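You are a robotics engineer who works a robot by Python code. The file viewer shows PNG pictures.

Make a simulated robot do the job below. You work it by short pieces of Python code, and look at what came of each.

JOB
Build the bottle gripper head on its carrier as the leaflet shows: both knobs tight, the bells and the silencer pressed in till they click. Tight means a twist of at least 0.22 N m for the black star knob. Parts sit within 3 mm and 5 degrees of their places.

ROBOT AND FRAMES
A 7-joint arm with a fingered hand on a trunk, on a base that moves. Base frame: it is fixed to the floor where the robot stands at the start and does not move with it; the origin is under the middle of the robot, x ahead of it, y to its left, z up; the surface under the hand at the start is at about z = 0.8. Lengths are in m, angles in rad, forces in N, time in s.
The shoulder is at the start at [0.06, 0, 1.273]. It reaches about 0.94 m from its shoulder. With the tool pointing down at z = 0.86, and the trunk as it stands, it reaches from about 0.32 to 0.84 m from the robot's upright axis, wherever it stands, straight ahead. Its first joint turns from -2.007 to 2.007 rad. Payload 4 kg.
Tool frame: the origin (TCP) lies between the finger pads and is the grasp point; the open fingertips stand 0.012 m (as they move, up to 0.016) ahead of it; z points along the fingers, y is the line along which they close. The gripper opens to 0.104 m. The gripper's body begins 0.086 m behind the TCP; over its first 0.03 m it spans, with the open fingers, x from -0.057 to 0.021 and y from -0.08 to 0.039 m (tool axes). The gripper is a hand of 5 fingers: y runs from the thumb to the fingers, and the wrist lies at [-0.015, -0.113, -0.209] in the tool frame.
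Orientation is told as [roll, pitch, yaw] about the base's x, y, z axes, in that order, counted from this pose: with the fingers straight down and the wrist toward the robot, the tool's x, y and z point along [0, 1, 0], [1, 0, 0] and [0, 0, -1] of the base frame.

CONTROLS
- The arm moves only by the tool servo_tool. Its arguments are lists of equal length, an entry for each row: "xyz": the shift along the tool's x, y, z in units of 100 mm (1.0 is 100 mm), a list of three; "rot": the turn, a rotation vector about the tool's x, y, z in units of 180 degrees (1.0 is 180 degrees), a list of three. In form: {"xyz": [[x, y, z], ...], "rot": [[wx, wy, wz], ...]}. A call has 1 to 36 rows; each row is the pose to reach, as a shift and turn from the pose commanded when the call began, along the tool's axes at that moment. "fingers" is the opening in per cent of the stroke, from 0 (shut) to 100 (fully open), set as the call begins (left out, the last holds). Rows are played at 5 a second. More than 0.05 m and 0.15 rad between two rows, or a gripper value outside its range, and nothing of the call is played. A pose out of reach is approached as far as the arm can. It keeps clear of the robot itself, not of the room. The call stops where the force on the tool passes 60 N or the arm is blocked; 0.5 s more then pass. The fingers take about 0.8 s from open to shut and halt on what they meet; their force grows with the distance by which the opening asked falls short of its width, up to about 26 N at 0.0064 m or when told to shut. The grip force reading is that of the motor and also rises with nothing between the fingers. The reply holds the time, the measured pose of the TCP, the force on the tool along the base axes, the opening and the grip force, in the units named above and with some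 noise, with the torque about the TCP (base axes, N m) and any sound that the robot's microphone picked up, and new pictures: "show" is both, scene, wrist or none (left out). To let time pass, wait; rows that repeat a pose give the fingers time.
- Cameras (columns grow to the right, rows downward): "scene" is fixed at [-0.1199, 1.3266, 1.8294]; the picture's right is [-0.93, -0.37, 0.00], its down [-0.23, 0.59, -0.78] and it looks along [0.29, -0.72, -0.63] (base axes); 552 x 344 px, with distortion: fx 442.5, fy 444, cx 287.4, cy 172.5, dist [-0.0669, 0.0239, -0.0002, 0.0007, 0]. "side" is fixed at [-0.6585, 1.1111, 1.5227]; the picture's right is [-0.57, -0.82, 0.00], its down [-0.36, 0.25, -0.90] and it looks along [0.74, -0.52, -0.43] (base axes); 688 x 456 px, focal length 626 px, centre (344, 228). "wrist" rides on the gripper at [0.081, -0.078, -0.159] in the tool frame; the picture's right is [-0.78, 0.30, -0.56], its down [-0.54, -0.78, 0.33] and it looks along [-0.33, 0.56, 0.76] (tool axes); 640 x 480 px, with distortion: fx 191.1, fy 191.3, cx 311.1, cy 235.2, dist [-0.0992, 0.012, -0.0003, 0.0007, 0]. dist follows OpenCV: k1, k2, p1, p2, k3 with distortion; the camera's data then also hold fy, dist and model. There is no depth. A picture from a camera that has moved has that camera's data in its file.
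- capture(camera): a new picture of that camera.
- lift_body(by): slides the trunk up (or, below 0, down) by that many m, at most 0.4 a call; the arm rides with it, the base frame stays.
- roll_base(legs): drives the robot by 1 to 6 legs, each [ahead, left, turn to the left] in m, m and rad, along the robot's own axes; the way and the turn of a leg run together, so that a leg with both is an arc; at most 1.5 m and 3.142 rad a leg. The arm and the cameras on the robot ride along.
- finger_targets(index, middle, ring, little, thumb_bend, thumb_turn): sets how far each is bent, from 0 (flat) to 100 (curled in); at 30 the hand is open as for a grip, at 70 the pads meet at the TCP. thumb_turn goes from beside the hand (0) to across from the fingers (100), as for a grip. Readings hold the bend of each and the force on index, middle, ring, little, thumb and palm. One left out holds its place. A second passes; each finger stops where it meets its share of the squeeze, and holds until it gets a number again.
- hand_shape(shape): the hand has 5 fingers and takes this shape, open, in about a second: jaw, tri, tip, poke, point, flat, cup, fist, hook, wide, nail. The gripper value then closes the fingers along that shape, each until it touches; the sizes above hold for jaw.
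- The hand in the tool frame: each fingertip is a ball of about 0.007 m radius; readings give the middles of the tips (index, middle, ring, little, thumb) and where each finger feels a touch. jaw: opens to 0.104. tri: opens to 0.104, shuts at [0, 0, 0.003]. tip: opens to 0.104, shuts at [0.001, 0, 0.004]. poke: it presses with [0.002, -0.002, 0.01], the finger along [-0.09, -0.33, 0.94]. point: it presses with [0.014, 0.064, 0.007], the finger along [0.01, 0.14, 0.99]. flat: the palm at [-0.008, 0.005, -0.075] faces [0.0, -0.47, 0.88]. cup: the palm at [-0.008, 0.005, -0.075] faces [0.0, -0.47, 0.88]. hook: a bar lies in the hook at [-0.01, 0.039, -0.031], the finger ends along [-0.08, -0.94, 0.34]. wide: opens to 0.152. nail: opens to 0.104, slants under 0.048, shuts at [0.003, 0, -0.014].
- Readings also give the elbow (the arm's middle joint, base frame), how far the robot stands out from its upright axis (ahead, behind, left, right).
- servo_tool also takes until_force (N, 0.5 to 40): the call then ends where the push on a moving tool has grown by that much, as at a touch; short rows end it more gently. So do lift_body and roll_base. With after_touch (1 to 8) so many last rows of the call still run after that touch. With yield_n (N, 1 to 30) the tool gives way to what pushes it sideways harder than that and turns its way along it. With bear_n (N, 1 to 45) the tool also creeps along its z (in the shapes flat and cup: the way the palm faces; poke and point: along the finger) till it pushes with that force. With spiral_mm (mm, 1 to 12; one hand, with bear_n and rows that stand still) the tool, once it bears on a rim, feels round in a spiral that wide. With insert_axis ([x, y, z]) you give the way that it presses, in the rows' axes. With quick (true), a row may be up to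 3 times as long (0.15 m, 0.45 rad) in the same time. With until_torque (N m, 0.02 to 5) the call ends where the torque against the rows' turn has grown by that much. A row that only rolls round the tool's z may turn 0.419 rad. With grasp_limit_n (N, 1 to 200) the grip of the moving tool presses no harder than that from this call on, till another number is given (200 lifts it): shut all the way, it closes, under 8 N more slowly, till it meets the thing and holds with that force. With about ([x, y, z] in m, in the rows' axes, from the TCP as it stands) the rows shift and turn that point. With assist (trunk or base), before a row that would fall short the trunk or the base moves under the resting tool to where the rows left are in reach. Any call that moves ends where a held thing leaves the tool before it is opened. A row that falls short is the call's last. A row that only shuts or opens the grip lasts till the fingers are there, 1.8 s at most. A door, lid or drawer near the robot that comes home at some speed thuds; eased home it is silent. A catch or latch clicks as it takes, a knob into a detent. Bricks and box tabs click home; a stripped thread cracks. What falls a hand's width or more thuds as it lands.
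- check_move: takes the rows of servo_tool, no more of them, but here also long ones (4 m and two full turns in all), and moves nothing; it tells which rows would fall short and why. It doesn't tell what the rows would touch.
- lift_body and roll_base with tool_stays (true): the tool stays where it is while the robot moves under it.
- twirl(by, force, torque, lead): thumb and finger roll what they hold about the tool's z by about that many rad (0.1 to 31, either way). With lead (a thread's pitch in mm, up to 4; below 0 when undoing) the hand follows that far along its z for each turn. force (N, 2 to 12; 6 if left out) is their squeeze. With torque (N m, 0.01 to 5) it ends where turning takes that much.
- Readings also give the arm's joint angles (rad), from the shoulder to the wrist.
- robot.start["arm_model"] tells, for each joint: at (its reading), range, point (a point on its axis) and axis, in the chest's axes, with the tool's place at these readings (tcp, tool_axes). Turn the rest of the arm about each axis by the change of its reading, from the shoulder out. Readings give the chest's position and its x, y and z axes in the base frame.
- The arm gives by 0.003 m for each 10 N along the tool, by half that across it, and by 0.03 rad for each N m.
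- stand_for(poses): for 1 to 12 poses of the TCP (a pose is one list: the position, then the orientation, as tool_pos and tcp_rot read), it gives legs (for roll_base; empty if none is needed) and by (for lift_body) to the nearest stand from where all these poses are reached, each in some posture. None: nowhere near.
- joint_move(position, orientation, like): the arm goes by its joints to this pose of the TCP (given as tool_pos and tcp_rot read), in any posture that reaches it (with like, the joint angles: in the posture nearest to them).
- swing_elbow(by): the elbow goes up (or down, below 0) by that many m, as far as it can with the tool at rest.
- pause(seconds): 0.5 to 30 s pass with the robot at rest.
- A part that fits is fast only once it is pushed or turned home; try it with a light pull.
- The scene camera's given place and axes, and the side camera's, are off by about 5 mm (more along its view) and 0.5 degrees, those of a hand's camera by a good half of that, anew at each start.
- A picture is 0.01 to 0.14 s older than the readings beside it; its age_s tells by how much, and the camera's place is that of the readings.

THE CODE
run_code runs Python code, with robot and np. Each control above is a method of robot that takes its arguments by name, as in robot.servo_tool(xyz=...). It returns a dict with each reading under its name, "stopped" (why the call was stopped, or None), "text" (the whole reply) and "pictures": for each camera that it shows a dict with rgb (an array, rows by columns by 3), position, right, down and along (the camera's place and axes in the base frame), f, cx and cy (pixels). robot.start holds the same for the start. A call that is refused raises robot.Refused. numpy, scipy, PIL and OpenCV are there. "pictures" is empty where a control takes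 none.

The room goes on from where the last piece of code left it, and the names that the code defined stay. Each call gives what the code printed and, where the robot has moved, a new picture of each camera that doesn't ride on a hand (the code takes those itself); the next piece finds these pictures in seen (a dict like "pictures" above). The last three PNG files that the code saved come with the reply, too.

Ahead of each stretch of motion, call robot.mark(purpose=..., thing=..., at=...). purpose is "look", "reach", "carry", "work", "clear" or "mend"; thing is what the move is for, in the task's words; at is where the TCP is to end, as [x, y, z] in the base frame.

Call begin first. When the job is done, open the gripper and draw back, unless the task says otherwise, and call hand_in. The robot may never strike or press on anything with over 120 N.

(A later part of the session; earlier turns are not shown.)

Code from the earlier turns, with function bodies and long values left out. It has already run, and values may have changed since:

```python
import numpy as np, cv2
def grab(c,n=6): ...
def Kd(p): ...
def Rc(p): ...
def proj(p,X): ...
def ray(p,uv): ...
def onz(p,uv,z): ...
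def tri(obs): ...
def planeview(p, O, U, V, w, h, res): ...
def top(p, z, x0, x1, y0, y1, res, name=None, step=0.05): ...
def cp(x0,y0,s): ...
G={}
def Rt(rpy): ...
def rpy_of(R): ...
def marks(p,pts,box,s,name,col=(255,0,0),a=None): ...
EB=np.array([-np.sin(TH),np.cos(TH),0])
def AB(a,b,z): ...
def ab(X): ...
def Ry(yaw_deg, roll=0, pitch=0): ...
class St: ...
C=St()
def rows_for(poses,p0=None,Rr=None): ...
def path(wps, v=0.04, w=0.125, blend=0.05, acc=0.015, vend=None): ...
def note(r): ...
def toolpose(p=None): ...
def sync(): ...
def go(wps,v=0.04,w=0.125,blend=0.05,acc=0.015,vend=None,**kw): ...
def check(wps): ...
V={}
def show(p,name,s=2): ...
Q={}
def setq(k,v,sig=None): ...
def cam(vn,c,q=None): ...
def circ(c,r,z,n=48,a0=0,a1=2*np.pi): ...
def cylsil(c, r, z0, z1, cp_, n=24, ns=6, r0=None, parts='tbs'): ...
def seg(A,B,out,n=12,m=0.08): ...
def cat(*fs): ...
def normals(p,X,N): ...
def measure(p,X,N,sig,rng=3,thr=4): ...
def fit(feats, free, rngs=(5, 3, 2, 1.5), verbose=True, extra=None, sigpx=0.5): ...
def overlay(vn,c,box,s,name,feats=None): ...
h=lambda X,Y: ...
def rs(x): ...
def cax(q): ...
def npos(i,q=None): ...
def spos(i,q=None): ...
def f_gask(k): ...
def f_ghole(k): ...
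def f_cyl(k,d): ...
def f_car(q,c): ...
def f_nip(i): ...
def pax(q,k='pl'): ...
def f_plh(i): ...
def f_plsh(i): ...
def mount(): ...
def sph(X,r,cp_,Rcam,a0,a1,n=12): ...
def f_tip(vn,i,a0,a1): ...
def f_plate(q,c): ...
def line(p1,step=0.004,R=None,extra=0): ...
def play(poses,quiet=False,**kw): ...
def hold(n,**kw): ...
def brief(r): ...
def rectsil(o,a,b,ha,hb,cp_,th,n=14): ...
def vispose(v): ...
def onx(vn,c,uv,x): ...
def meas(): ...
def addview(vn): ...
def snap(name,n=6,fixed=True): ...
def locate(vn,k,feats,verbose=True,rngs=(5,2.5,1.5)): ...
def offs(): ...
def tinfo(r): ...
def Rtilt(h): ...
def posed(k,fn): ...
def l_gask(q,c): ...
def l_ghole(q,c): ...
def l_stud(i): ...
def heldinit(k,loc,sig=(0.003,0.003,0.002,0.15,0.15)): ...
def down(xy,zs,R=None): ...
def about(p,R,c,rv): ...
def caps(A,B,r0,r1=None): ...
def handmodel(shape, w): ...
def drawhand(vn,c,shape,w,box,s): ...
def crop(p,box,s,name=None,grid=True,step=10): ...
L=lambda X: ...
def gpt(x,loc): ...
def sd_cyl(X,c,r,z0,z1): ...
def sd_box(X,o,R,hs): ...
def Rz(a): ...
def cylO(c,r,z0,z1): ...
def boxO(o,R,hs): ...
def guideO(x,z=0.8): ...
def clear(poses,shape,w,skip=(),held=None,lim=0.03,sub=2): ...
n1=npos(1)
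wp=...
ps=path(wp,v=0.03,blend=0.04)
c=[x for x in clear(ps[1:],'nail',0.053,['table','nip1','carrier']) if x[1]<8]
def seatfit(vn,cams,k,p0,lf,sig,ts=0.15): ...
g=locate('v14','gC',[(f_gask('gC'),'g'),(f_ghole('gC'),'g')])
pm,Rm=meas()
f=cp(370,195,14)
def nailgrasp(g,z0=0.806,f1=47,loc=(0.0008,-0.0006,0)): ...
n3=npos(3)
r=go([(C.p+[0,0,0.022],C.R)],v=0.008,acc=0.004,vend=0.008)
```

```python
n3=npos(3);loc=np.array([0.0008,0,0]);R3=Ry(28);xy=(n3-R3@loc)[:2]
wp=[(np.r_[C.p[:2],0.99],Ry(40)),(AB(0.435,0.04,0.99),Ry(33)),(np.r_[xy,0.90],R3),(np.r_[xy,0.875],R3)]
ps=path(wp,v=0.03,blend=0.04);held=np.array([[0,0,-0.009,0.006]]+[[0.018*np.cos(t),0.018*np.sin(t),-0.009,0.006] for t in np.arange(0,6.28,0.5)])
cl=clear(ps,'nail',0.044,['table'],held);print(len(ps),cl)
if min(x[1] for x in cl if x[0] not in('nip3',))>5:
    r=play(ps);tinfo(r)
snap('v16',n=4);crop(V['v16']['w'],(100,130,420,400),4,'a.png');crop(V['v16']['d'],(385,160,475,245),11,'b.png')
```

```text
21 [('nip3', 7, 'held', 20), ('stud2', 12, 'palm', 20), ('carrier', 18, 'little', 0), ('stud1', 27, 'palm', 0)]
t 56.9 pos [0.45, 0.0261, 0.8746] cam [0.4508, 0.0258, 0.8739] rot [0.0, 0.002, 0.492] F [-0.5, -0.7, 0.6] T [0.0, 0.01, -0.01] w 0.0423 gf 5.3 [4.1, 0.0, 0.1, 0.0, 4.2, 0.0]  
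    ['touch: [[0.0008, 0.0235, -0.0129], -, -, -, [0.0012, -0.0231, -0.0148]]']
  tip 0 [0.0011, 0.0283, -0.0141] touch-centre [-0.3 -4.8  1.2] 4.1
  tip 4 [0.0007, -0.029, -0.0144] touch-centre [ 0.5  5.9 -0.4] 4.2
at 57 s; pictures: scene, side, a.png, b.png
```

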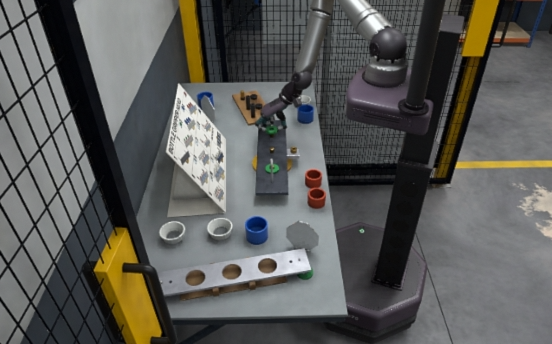

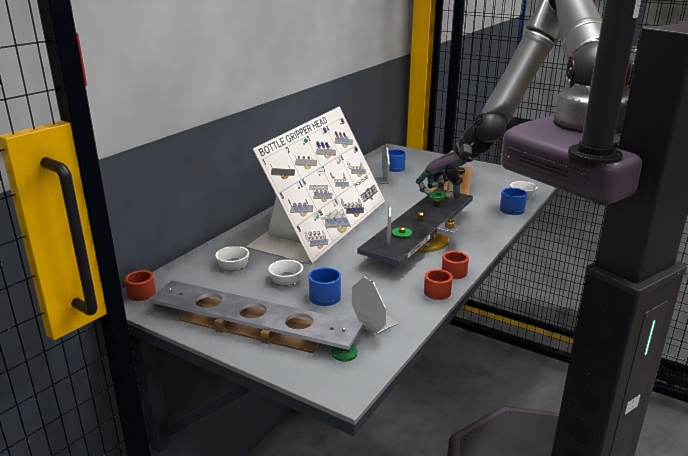

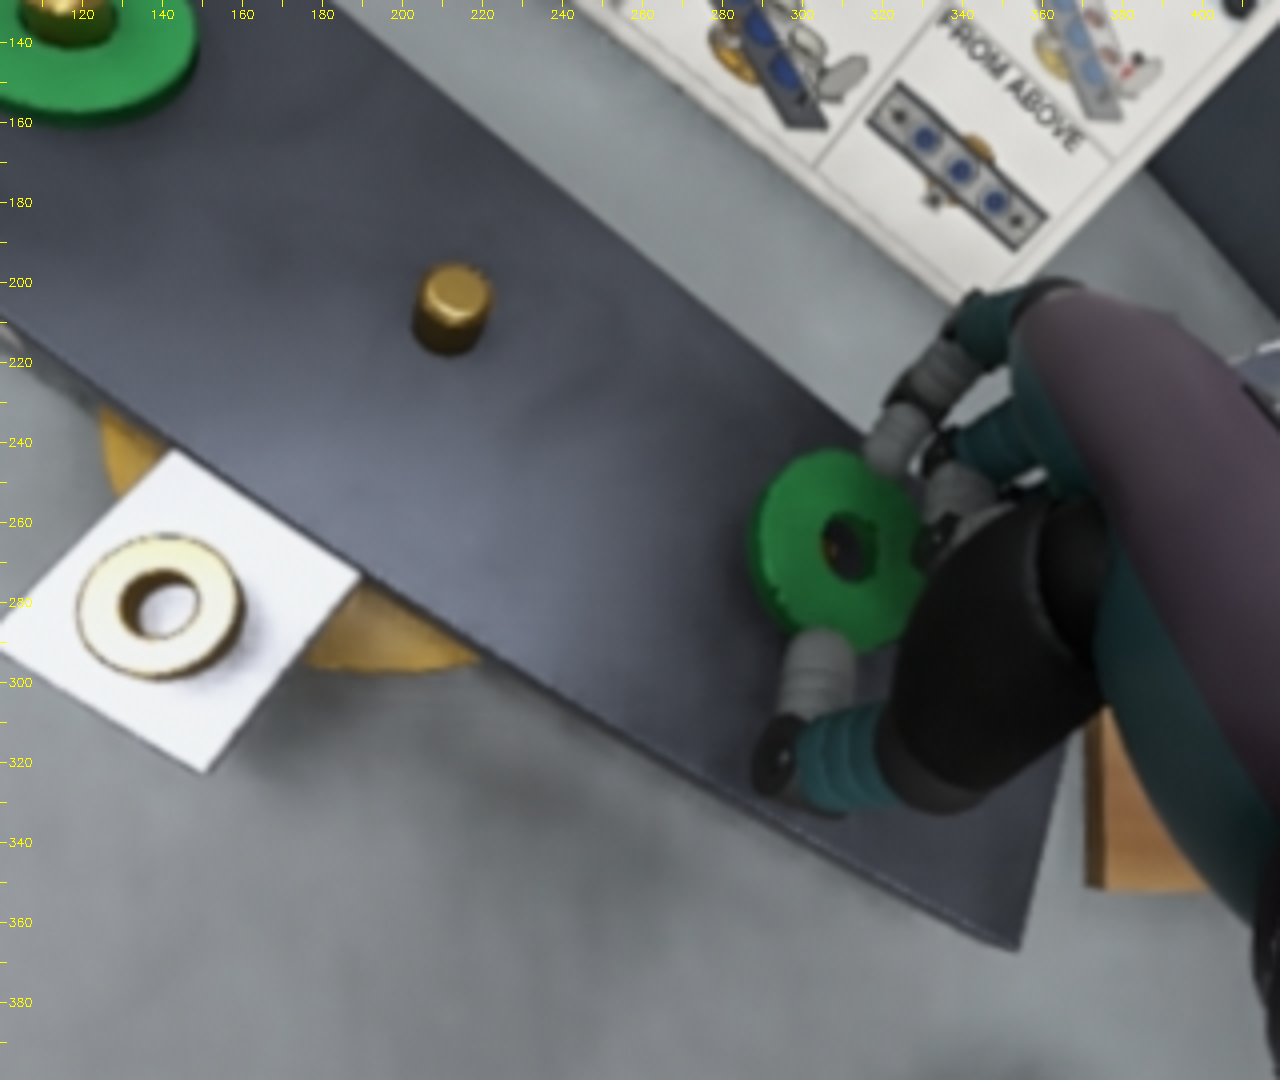

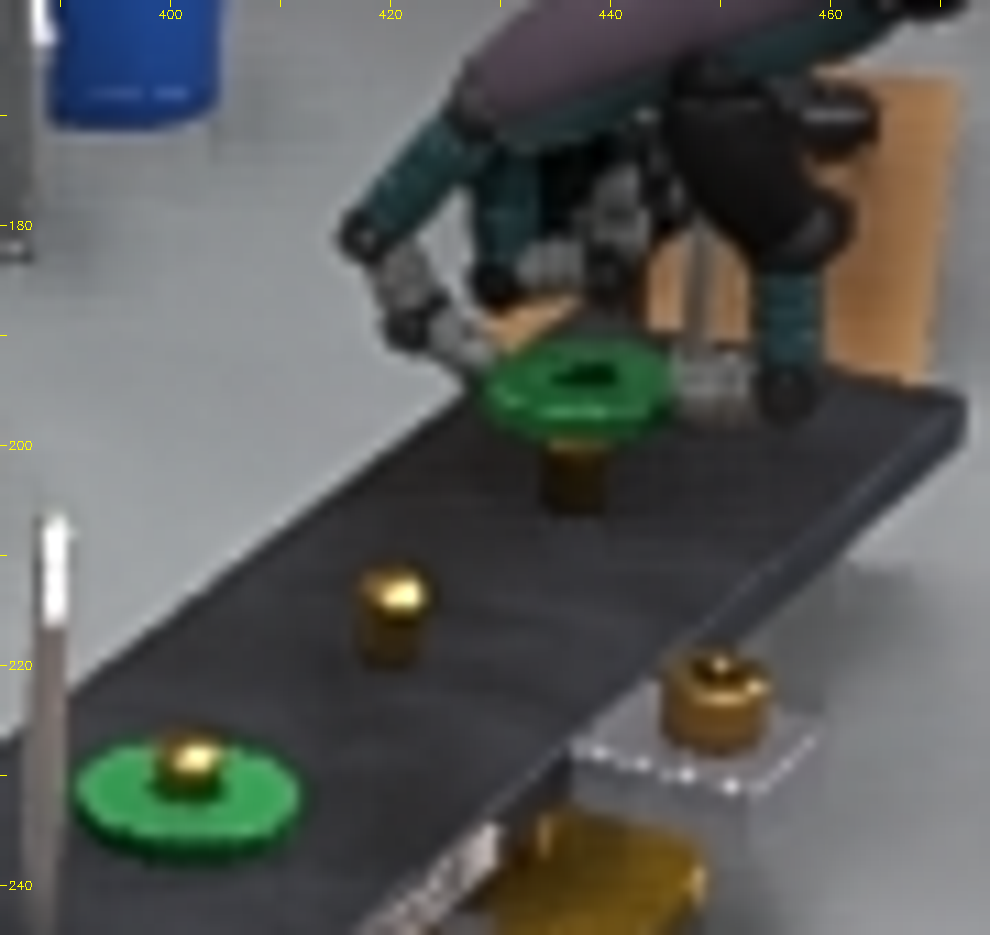

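```python
o,a,b=cax(Q);setq('pt',[(G['port']-o)@a,(G['port']-o)@b,0.869,0.0125,0.006],0.003)
def ppos(q=None):
    q=q or Q;o,a,b=cax(q);X=o+a*q['pt'][0]+b*q['pt'][1];X[2]=q['pt'][2];return X
def f_porth(q,c):
    X,N=circ(ppos(q),q['pt'][4],q['pt'][2],16);return X,-N
def f_porto(q,c): return circ(ppos(q),q['pt'][3],q['pt'][2],24)
setq('nipr',[0.008],0.001)
def f_nipb(i): return lambda q,c: cylsil(npos(i,q),q['nipr'][0],q['car'][3],q['car'][3]+0.012,c,n=12,ns=3,parts='bs')
def f_cartop(q,c): o,a,b=cax(q); return rectsil(o,a,b,q['card'][1],q['card'][0],c,None)
def l_gtop(q,c): return cylsil([0,0],q['gd'][0],0,q['gd'][1],c,parts='t')
for v in ['v0','v1','v2','v7']: addview(v)
FC=[(v,'w',f_car,'k') for v in ['v0','v1','v2','v7','v16','v12','v8']]+[(v,'w',f_nip(i),'y') for v,i in[('v0',1),('v0',2),('v0',3),('v1',1),('v1',2),('v1',3),('v7',1),('v16',2),('v12',2)]]
FC+=[(v,'w',f,'l') for v in['v0','v1','v16'] for f in(f_porth,)]+[('v16','w',f_nipb(2),'k'),('v7','w',f_nipb(1),'k'),('v12','w',f_nipb(2),'k')]
FC+=[('v0',c,f_car,'k') for c in'sd']
fit(FC,['car','card','nip','nipr','pt']+['v_'+v for v in ['v0','v1','v2','v7','v16','v12','v8']],rngs=(3,2,1.5))
overlay('v16','w',(60,100,420,400),3.5,'a.png')
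seatfit('v16','wds','G1',npos(1),l_gask,'g')
heldinit('H',[0.001,0,-0.007])
fit([('v16',c,posed('H',l_gask),'g') for c in 'wd'],['H'],rngs=(4,2.5,1.5))
print('hole-nipple',((Q['H'][:3]+Rtilt(Q['H'])@[0,0,0.003]-npos(3))*1000).round(1),'tilt',np.degrees(Q['H'][3:]).round(1))
tv,Rv=vispose('v16');print('vis',tv,'meas',meas()[0],'cmd',C.p,'in tool',Rv.T@(Q['H'][:3]-tv),Rv.T@Rtilt(Q['H'])[:,2])
overlay('v16','w',(275,230,345,305),10,'b.png',fit.feats+[('v16','w',posed('H',lambda q,c:circ([0,0],q['gd'][2],q['gd'][1],20)),'g')])
overlay('v16','w',(60,100,170,170),10,'c.png',[('v16','w',posed('G1',l_gask),'g'),('v16','w',f_nip(1),'y')])
```

```text
n 622 med|e| 0.133
  car [0.4095 0.1229 0.3987 0.8514] +- [0.2 0.3 0.7 0.3]
  card [0.2205 0.0552 0.1017 0.17  ] +- [0.3 0.1 0.2 3. ]
  nip [0.0068 0.0193] +- [0.1 0.3]
  nipr [0.0076] +- [0.1]
  pt [-0.0801  0.      0.8667  0.0125  0.0061] +- [0.2 0.2 1.  3.  0.1]
  v_v0 [ 0.0004 -0.0009  0.     -0.0003 -0.0006  0.0016] +- [0.5 0.5 0.5 1.1 1.  1. ]
  v_v1 [-0.0007  0.0003 -0.0009  0.0007  0.0005  0.0002] +- [0.4 0.4 0.4 1.1 1.1 1. ]
  v_v2 [ 0.0014 -0.0014 -0.0002  0.0016 -0.001  -0.0014] +- [0.5 0.5 0.5 1.  1.2 1.1]
  v_v7 [-0.0009  0.0006 -0.001   0.0008  0.0008  0.0019] +- [0.4 0.4 0.4 1.2 1.3 1.2]
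  v_v16 [-0.0009  0.0006 -0.0005 -0.0009 -0.0001 -0.0004] +- [0.3 0.3 0.3 1.1 1.1 0.9]
  v_v12 [-0.0005 -0.0005 -0.0006 -0.     -0.002  -0.0004] +- [0.3 0.4 0.3 1.3 1.3 1. ]
  v_v8 [ 0.0011  0.0006 -0.0004 -0.0005  0.0008 -0.0005] +- [0.3 0.4 0.3 1.1 1.4 1.1]
G1 off [-0.4  0.3  5.6] tilt [-3.2  0.9] n 117
n 73 med|e| 0.359
  H [ 0.4492  0.0278  0.8811 -0.0268  0.0023] +- [ 0.3  0.2  0.4 18.7 15.6]
hole-nipple [ 0.3 -1.3 32.7] tilt [-1.5  0.1]
vis [0.44946727 0.02568867 0.87354776] meas [0.4502277  0.02601254 0.8743841 ] cmd [0.44922031 0.02783265 0.875     ] in tool [ 0.00198341  0.00075321 -0.00757174] [ 0.02441728  0.01202516 -0.99962953]
at 57 s; pictures: a.png, b.png, c.png
```

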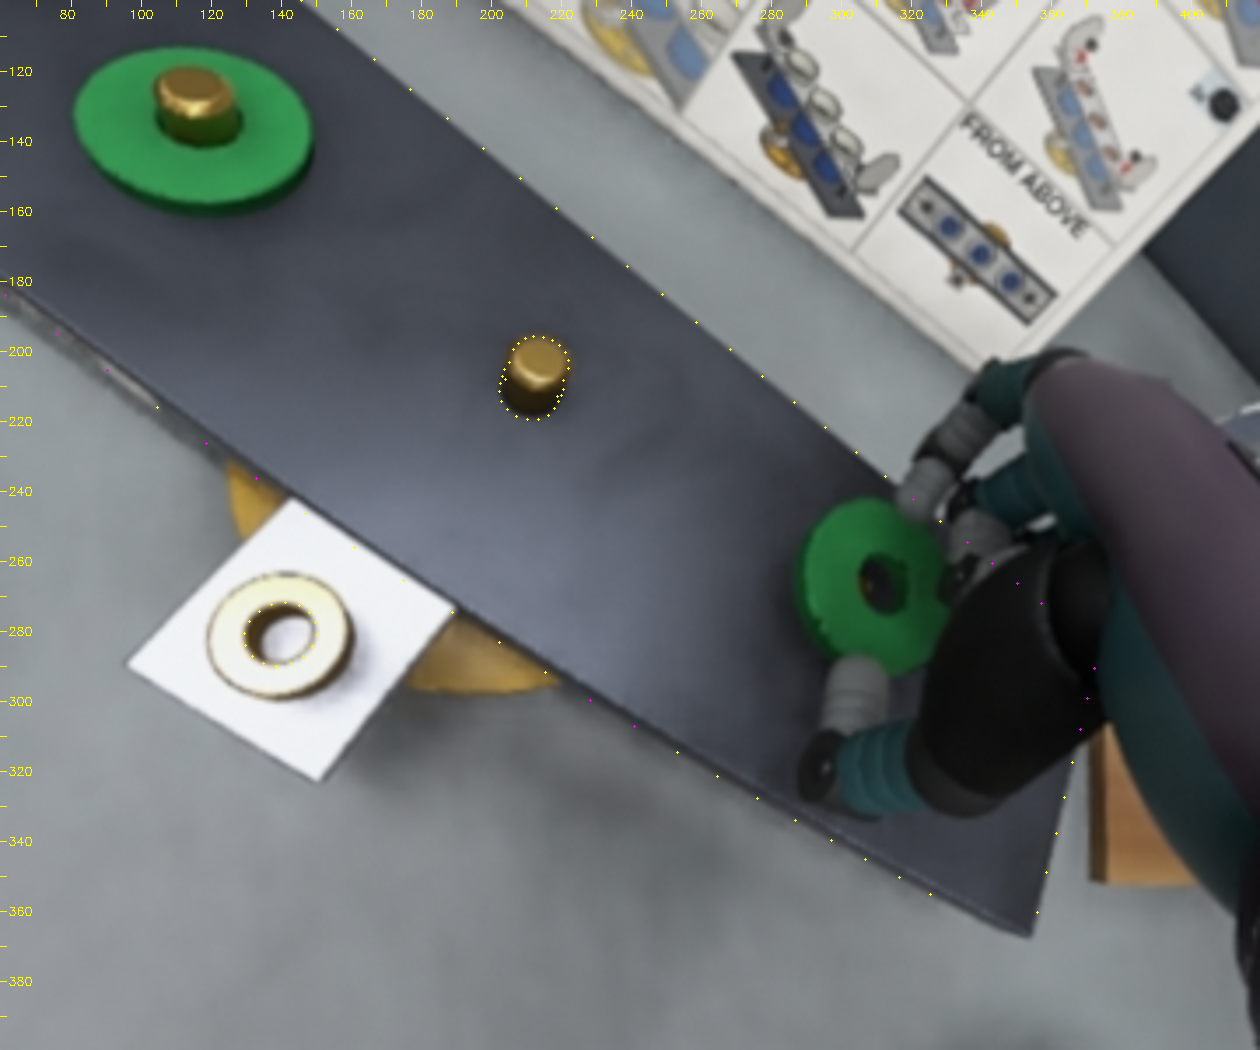

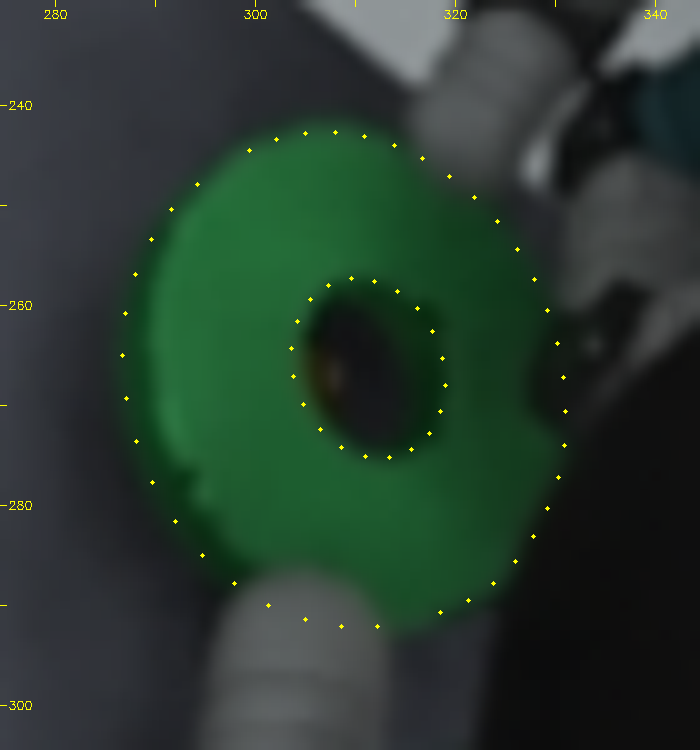

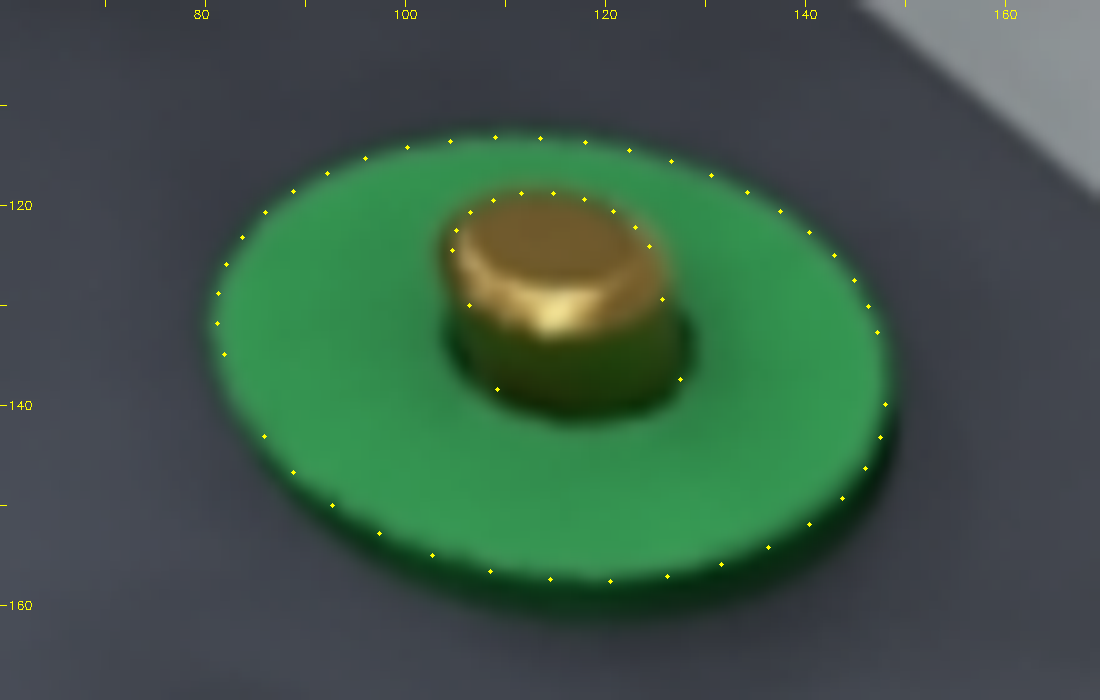

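```python
def f_gtop(k): return lambda q,c: circ(q[k],q['gt'][0],0.8+q['gt'][1],36)
setq('gt',[0.0235,0.006],0.002)
fit([(v,c,f_gtop('gC'),'g') for v,c in[('v1','w'),('v2','w'),('v7','w'),('v7','d'),('v7','s')]]+[(v,c,f_gtop('gA'),'g') for v,c in[('v2','w'),('v3','w'),('v0','d'),('v0','s')]],['gt','gC','gA'],rngs=(3,2,1.5))
def l_gtopc(q,c): return circ([0,0],q['gt'][0],q['gt'][1],36)
for cams in ['w','d','s','wds']: seatfit('v16',cams,'G1',npos(1),l_gtopc,'g',0.05)
overlay('v16','w',(60,100,170,170),10,'c.png',[('v16','w',posed('G1',l_gtopc),'g'),('v16','w',posed('G1',lambda q,c:circ([0,0],q['gt'][0],0,36)),'g')])
for cams in ['w','wd']:
    heldinit('H',[0.001,0,-0.007],(0.003,0.003,0.001,0.1,0.1))
    fit([('v16',c,posed('H',l_gtopc),'g') for c in cams],['H'],rngs=(3,2,1.5),verbose=False)
    print('hole-nipple',((Q['H'][:3]+Rtilt(Q['H'])@[0,0,0.003]-npos(3))*1000).round(1),'tilt',np.degrees(Q['H'][3:]).round(1),'in tool',Rv.T@(Q['H'][:3]-tv))
overlay('v16','w',(275,230,345,305),10,'b.png',fit.feats+[('v16','w',posed('H',lambda q,c:circ([0,0],q['gd'][2],q['gt'][1],20)),'g')])
```

```text
n 317 med|e| 0.178
  gt [0.0239 0.0043] +- [0.1 0.1]
  gC [0.3414 0.3902] +- [0.1 0.1]
  gA [0.0777 0.6225] +- [0.1 0.1]
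G1 off [-0.5  0.   4.5] tilt [ 0.5 -0.5] n 36
G1 off [-0.1 -0.1  4.1] tilt [-1.8 -2.1] n 35
G1 off [-0.2 -0.1  3.7] tilt [-3.2 -2.1] n 35
G1 off [-0.5  0.2  4.3] tilt [ 0.1 -1.3] n 106
hole-nipple [-0.5 -1.4 32.4] tilt [ 2.5 -4.6] in tool [ 0.00240227  0.0003106  -0.00728416]
hole-nipple [ 0.5 -1.4 31.1] tilt [-4.5 -4.1] in tool [ 0.0015522   0.00100277 -0.00602663]
at 57 s; pictures: c.png, b.png
```

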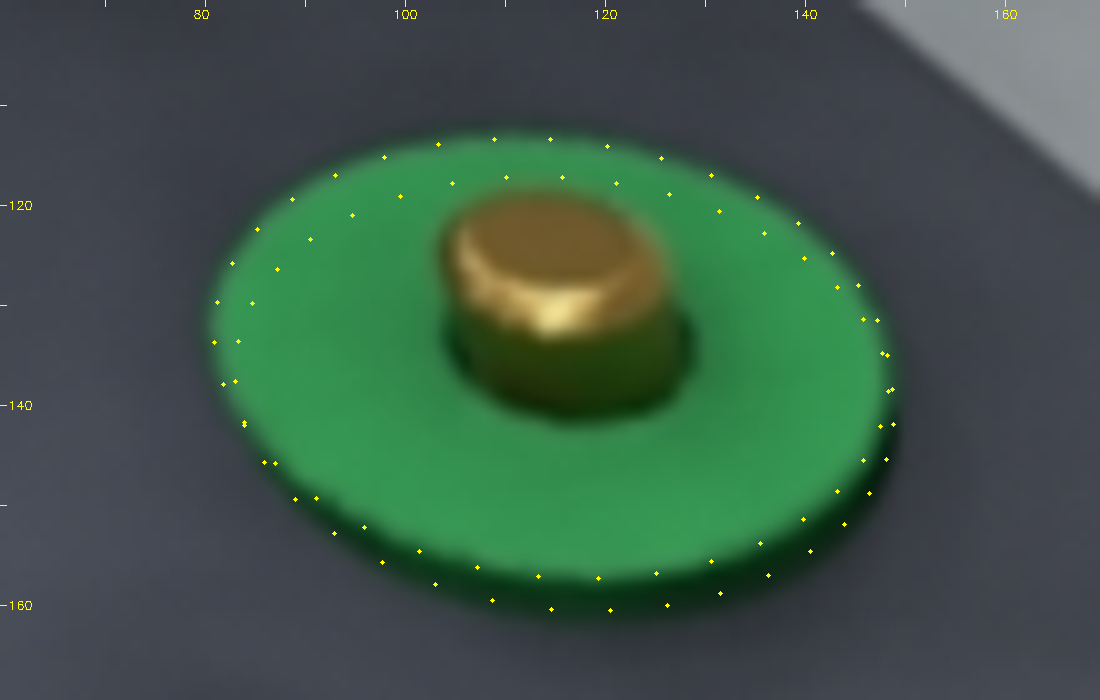

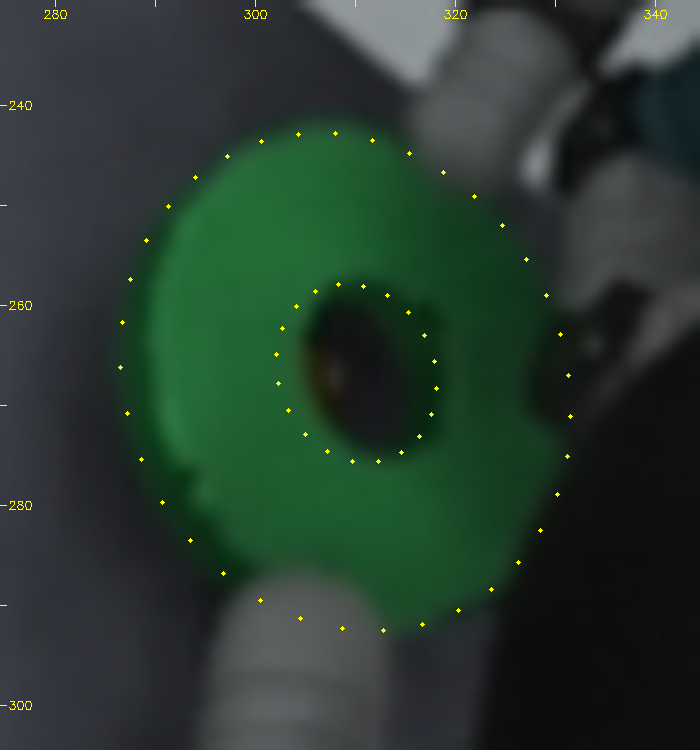

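```python
xy=C.p[:2]+[-0.0005,0.0021]
r=play(down(xy,[0.872,0.869]+list(np.arange(0.866,0.840,-0.003))),until_force=4);tinfo(r)
snap('v17',n=4);crop(V['v17']['w'],(250,210,370,335),8,'a.png');crop(V['v17']['d'],(385,160,475,245),11,'b.png')
```

```text
t 58.5 pos [0.4483, 0.0285, 0.8627] cam [0.4498, 0.0283, 0.8632] rot [0.0, 0.002, 0.492] F [-0.5, -1.4, -0.9] T [0.0, 0.01, 0.01] w 0.0419 gf 4.8 [3.9, 0.0, 0.1, 0.0, 4.3, 0.1] STOP: stopped in row 6: the force on the tool changed by as much as was asked; the commanded pose now lies on the row's line, as far along as the tool got
    ['touch: [[0.0008, 0.0236, -0.012], -, -, -, [0.0016, -0.0236, -0.0132]]']
  tip 0 [0.0011, 0.0283, -0.0141] touch-centre [-0.3 -4.7  2.1] 3.9
  tip 4 [0.0007, -0.029, -0.0144] touch-centre [0.9 5.4 1.2] 4.3
at 59 s; pictures: scene, side, a.png, b.png
```

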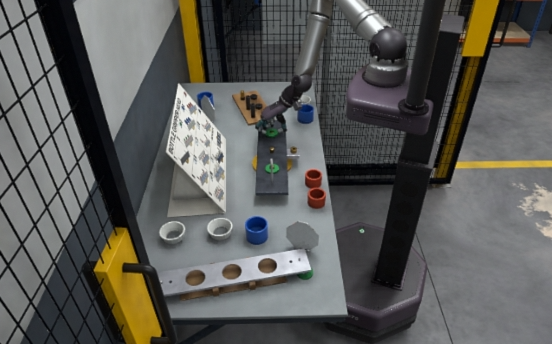

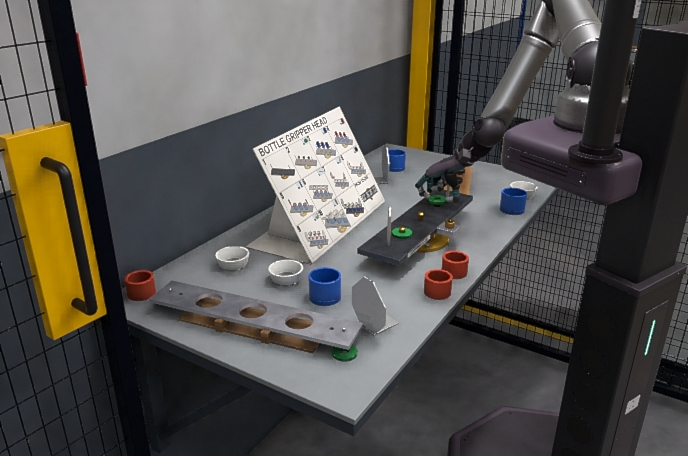

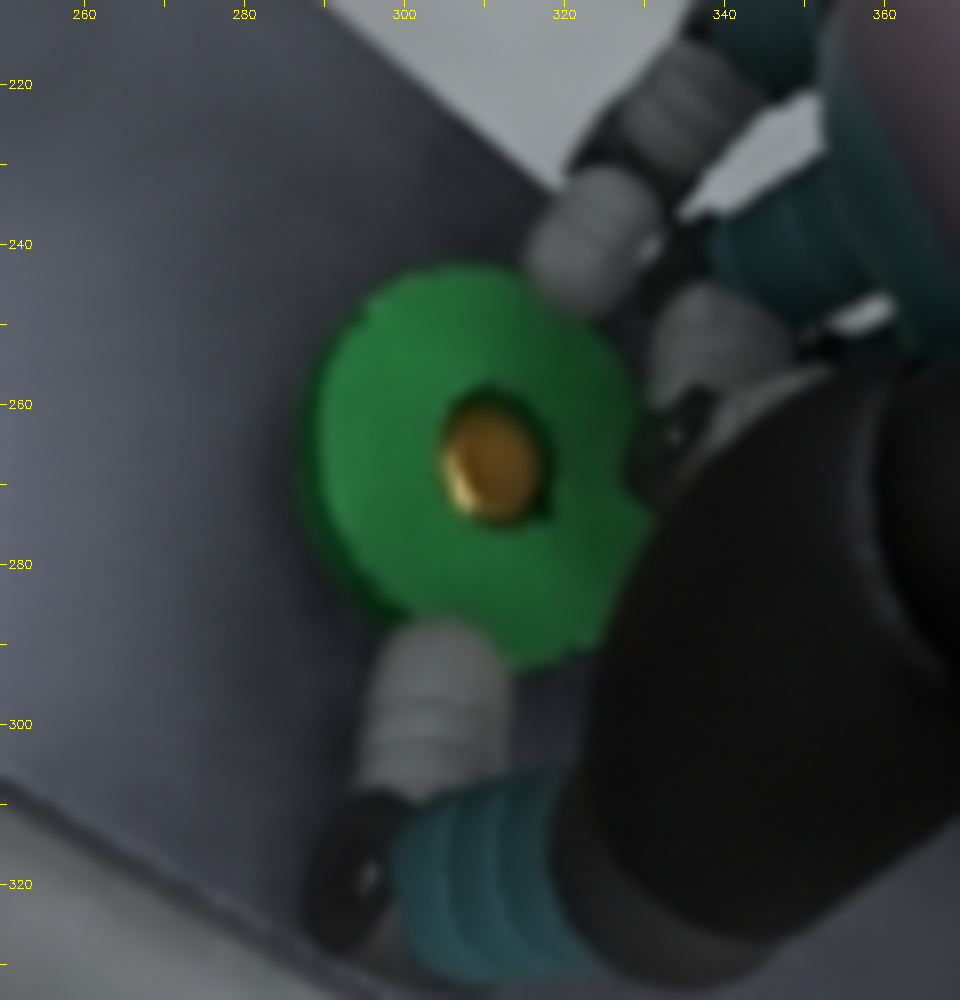

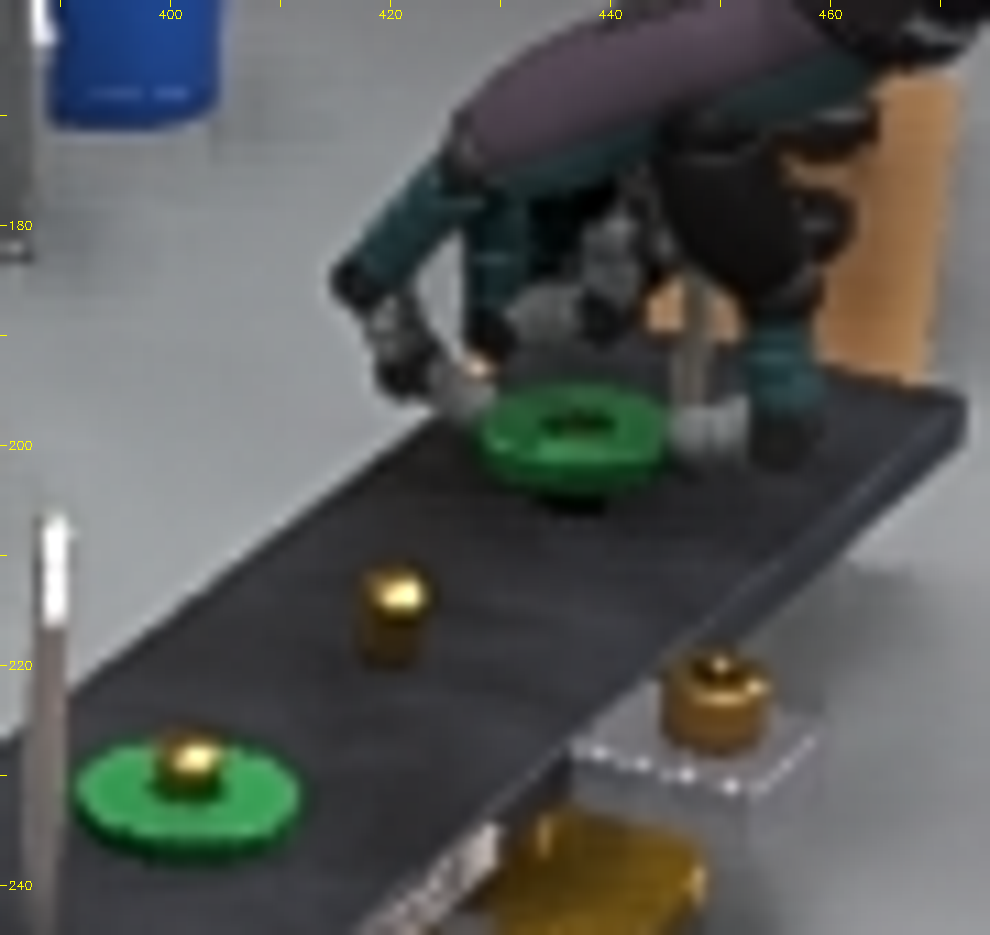

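```python
xy=C.p[:2]+[0,-0.0004]
r=play(down(xy,np.arange(C.p[2]-0.002,0.840,-0.0025)),until_force=6.5);tinfo(r)
snap('v18',n=4);crop(V['v18']['w'],(250,210,370,335),8,'a.png');crop(V['v18']['d'],(385,160,475,245),11,'b.png')
seatfit('v18','w','G3',npos(3),l_gtopc,'g',0.05);seatfit('v18','d','G3',npos(3),l_gtopc,'g',0.05)
```

```text
t 61.0 pos [0.4499, 0.0275, 0.8485] cam [0.4496, 0.0263, 0.8484] rot [0.0, 0.001, 0.492] F [-1.5, -0.6, 0.9] T [0.01, -0.01, 0.01] w 0.0418 gf 4.5 [4.0, 0.0, 0.1, 0.0, 4.9, 0.0] STOP: stopped in row 9: the force on the tool changed by as much as was asked; the commanded pose now lies on the row's line, as far along as the tool got
    ['touch: [[0.0012, 0.0234, -0.0134], -, -, -, [0.0021, -0.0232, -0.0124]]']
  tip 0 [0.0011, 0.0283, -0.0141] touch-centre [ 0.1 -4.9  0.7] 4.0
  tip 4 [0.0017, -0.029, -0.0146] touch-centre [0.4 5.8 2.2] 4.9
G3 off [-0.   0.2  4.4] tilt [ 1.3 -1.7] n 31
G3 off [0.2 0.2 3.8] tilt [-4.5 -2.5] n 36
at 61 s; pictures: scene, side, a.png, b.png
```

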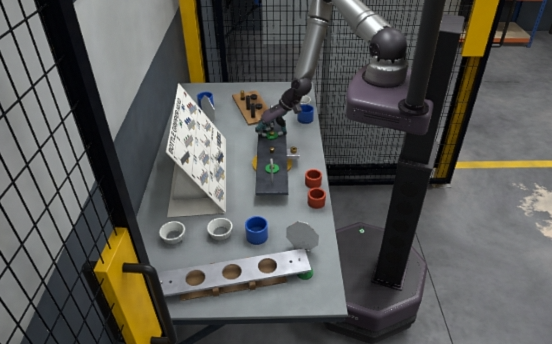

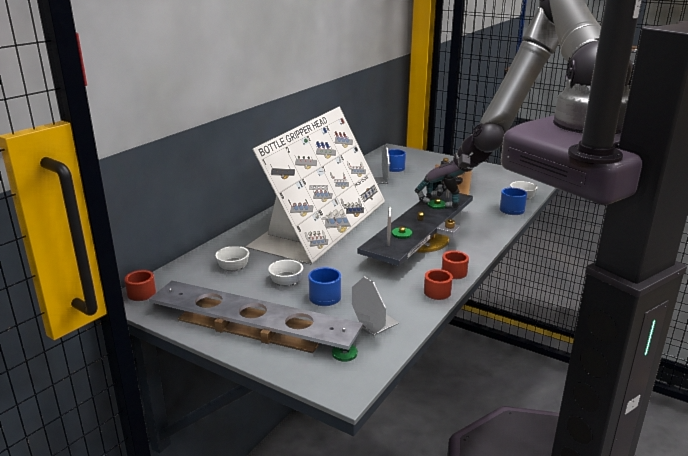

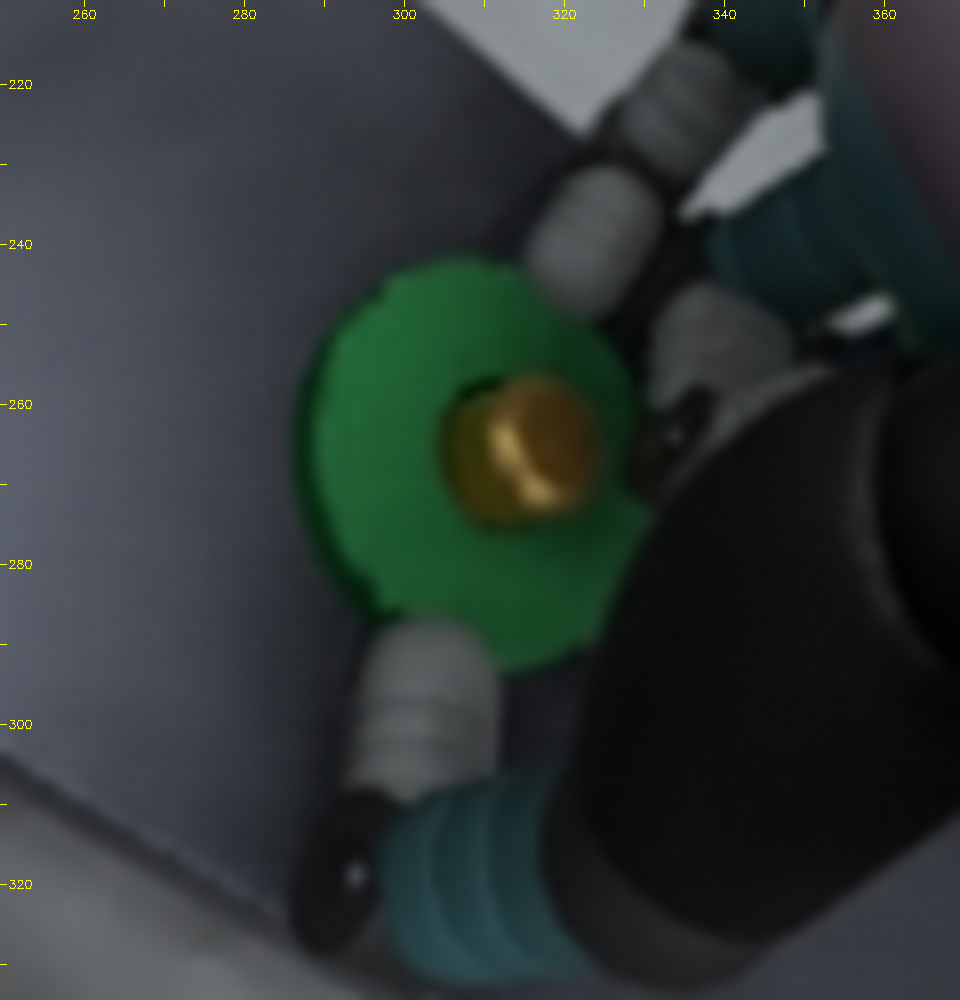

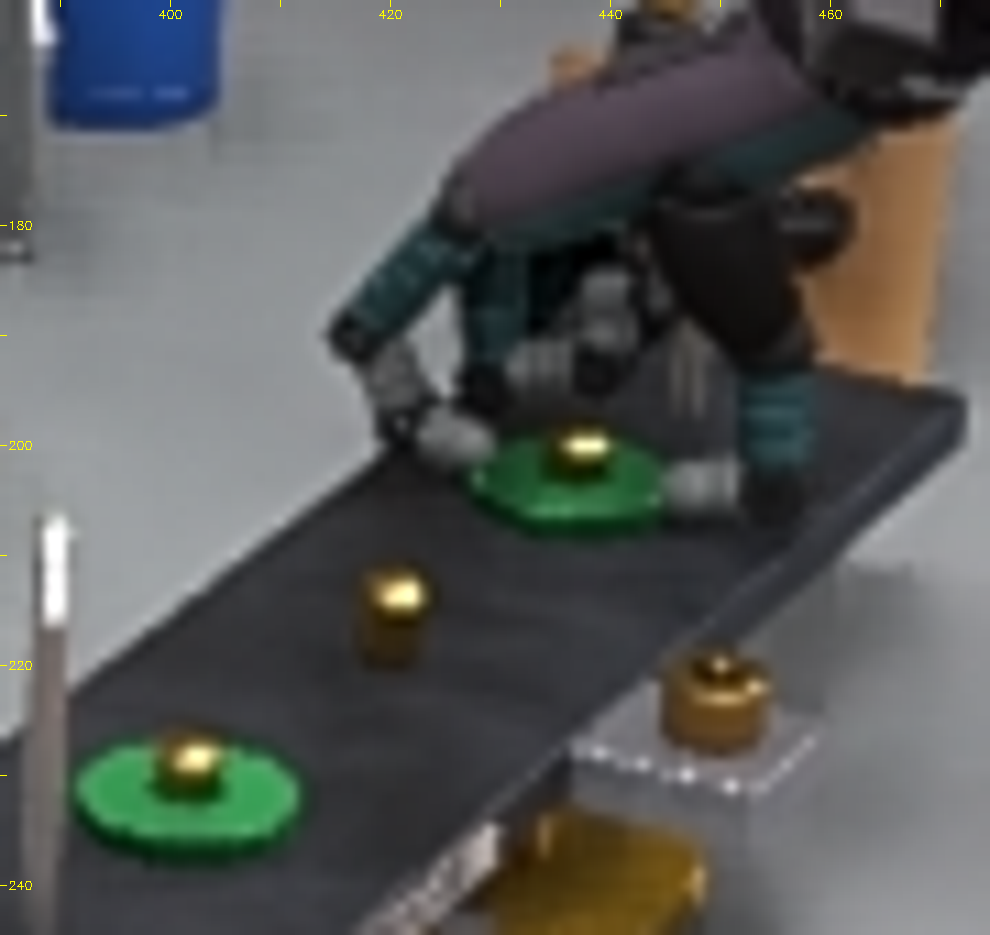

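```python
robot.mark(purpose='work',thing='green gasket',at=[n3[0],n3[1],0.845])
r=hold(6,bear_n=10);tinfo(r)
snap('v19',n=4);crop(V['v19']['w'],(250,210,370,335),8,'a.png');crop(V['v19']['d'],(385,160,475,245),11,'b.png')
seatfit('v19','w','G3',npos(3),l_gtopc,'g',0.05);seatfit('v19','d','G3',npos(3),l_gtopc,'g',0.05)
```

```text
t 62.3 pos [0.4477, 0.0275, 0.847] cam [0.449, 0.027, 0.8479] rot [0.0, 0.001, 0.492] F [-0.9, -2.7, 10.3] T [0.01, 0.04, -0.02] w 0.0422 gf 5.1 [7.9, 0.0, 0.1, 0.1, 11.1, 0.0]  
    ['mean force: [-0.43, -1.87, 7.68]', 'touch: [[0.0028, 0.0243, -0.0101], -, -, -, [-0.0001, -0.023, -0.0097]]']
  tip 0 [0.0011, 0.0283, -0.0141] touch-centre [ 1.7 -4.   4. ] 7.9
  tip 4 [0.002, -0.0293, -0.0145] touch-centre [-2.1  6.3  4.8] 11.1
G3 off [-0.1  0.   2. ] tilt [0.1 0.1] n 30
G3 off [0.1 0.1 3.8] tilt [-4.9 -2.2] n 36
at 62 s; pictures: scene, side, a.png, b.png
```

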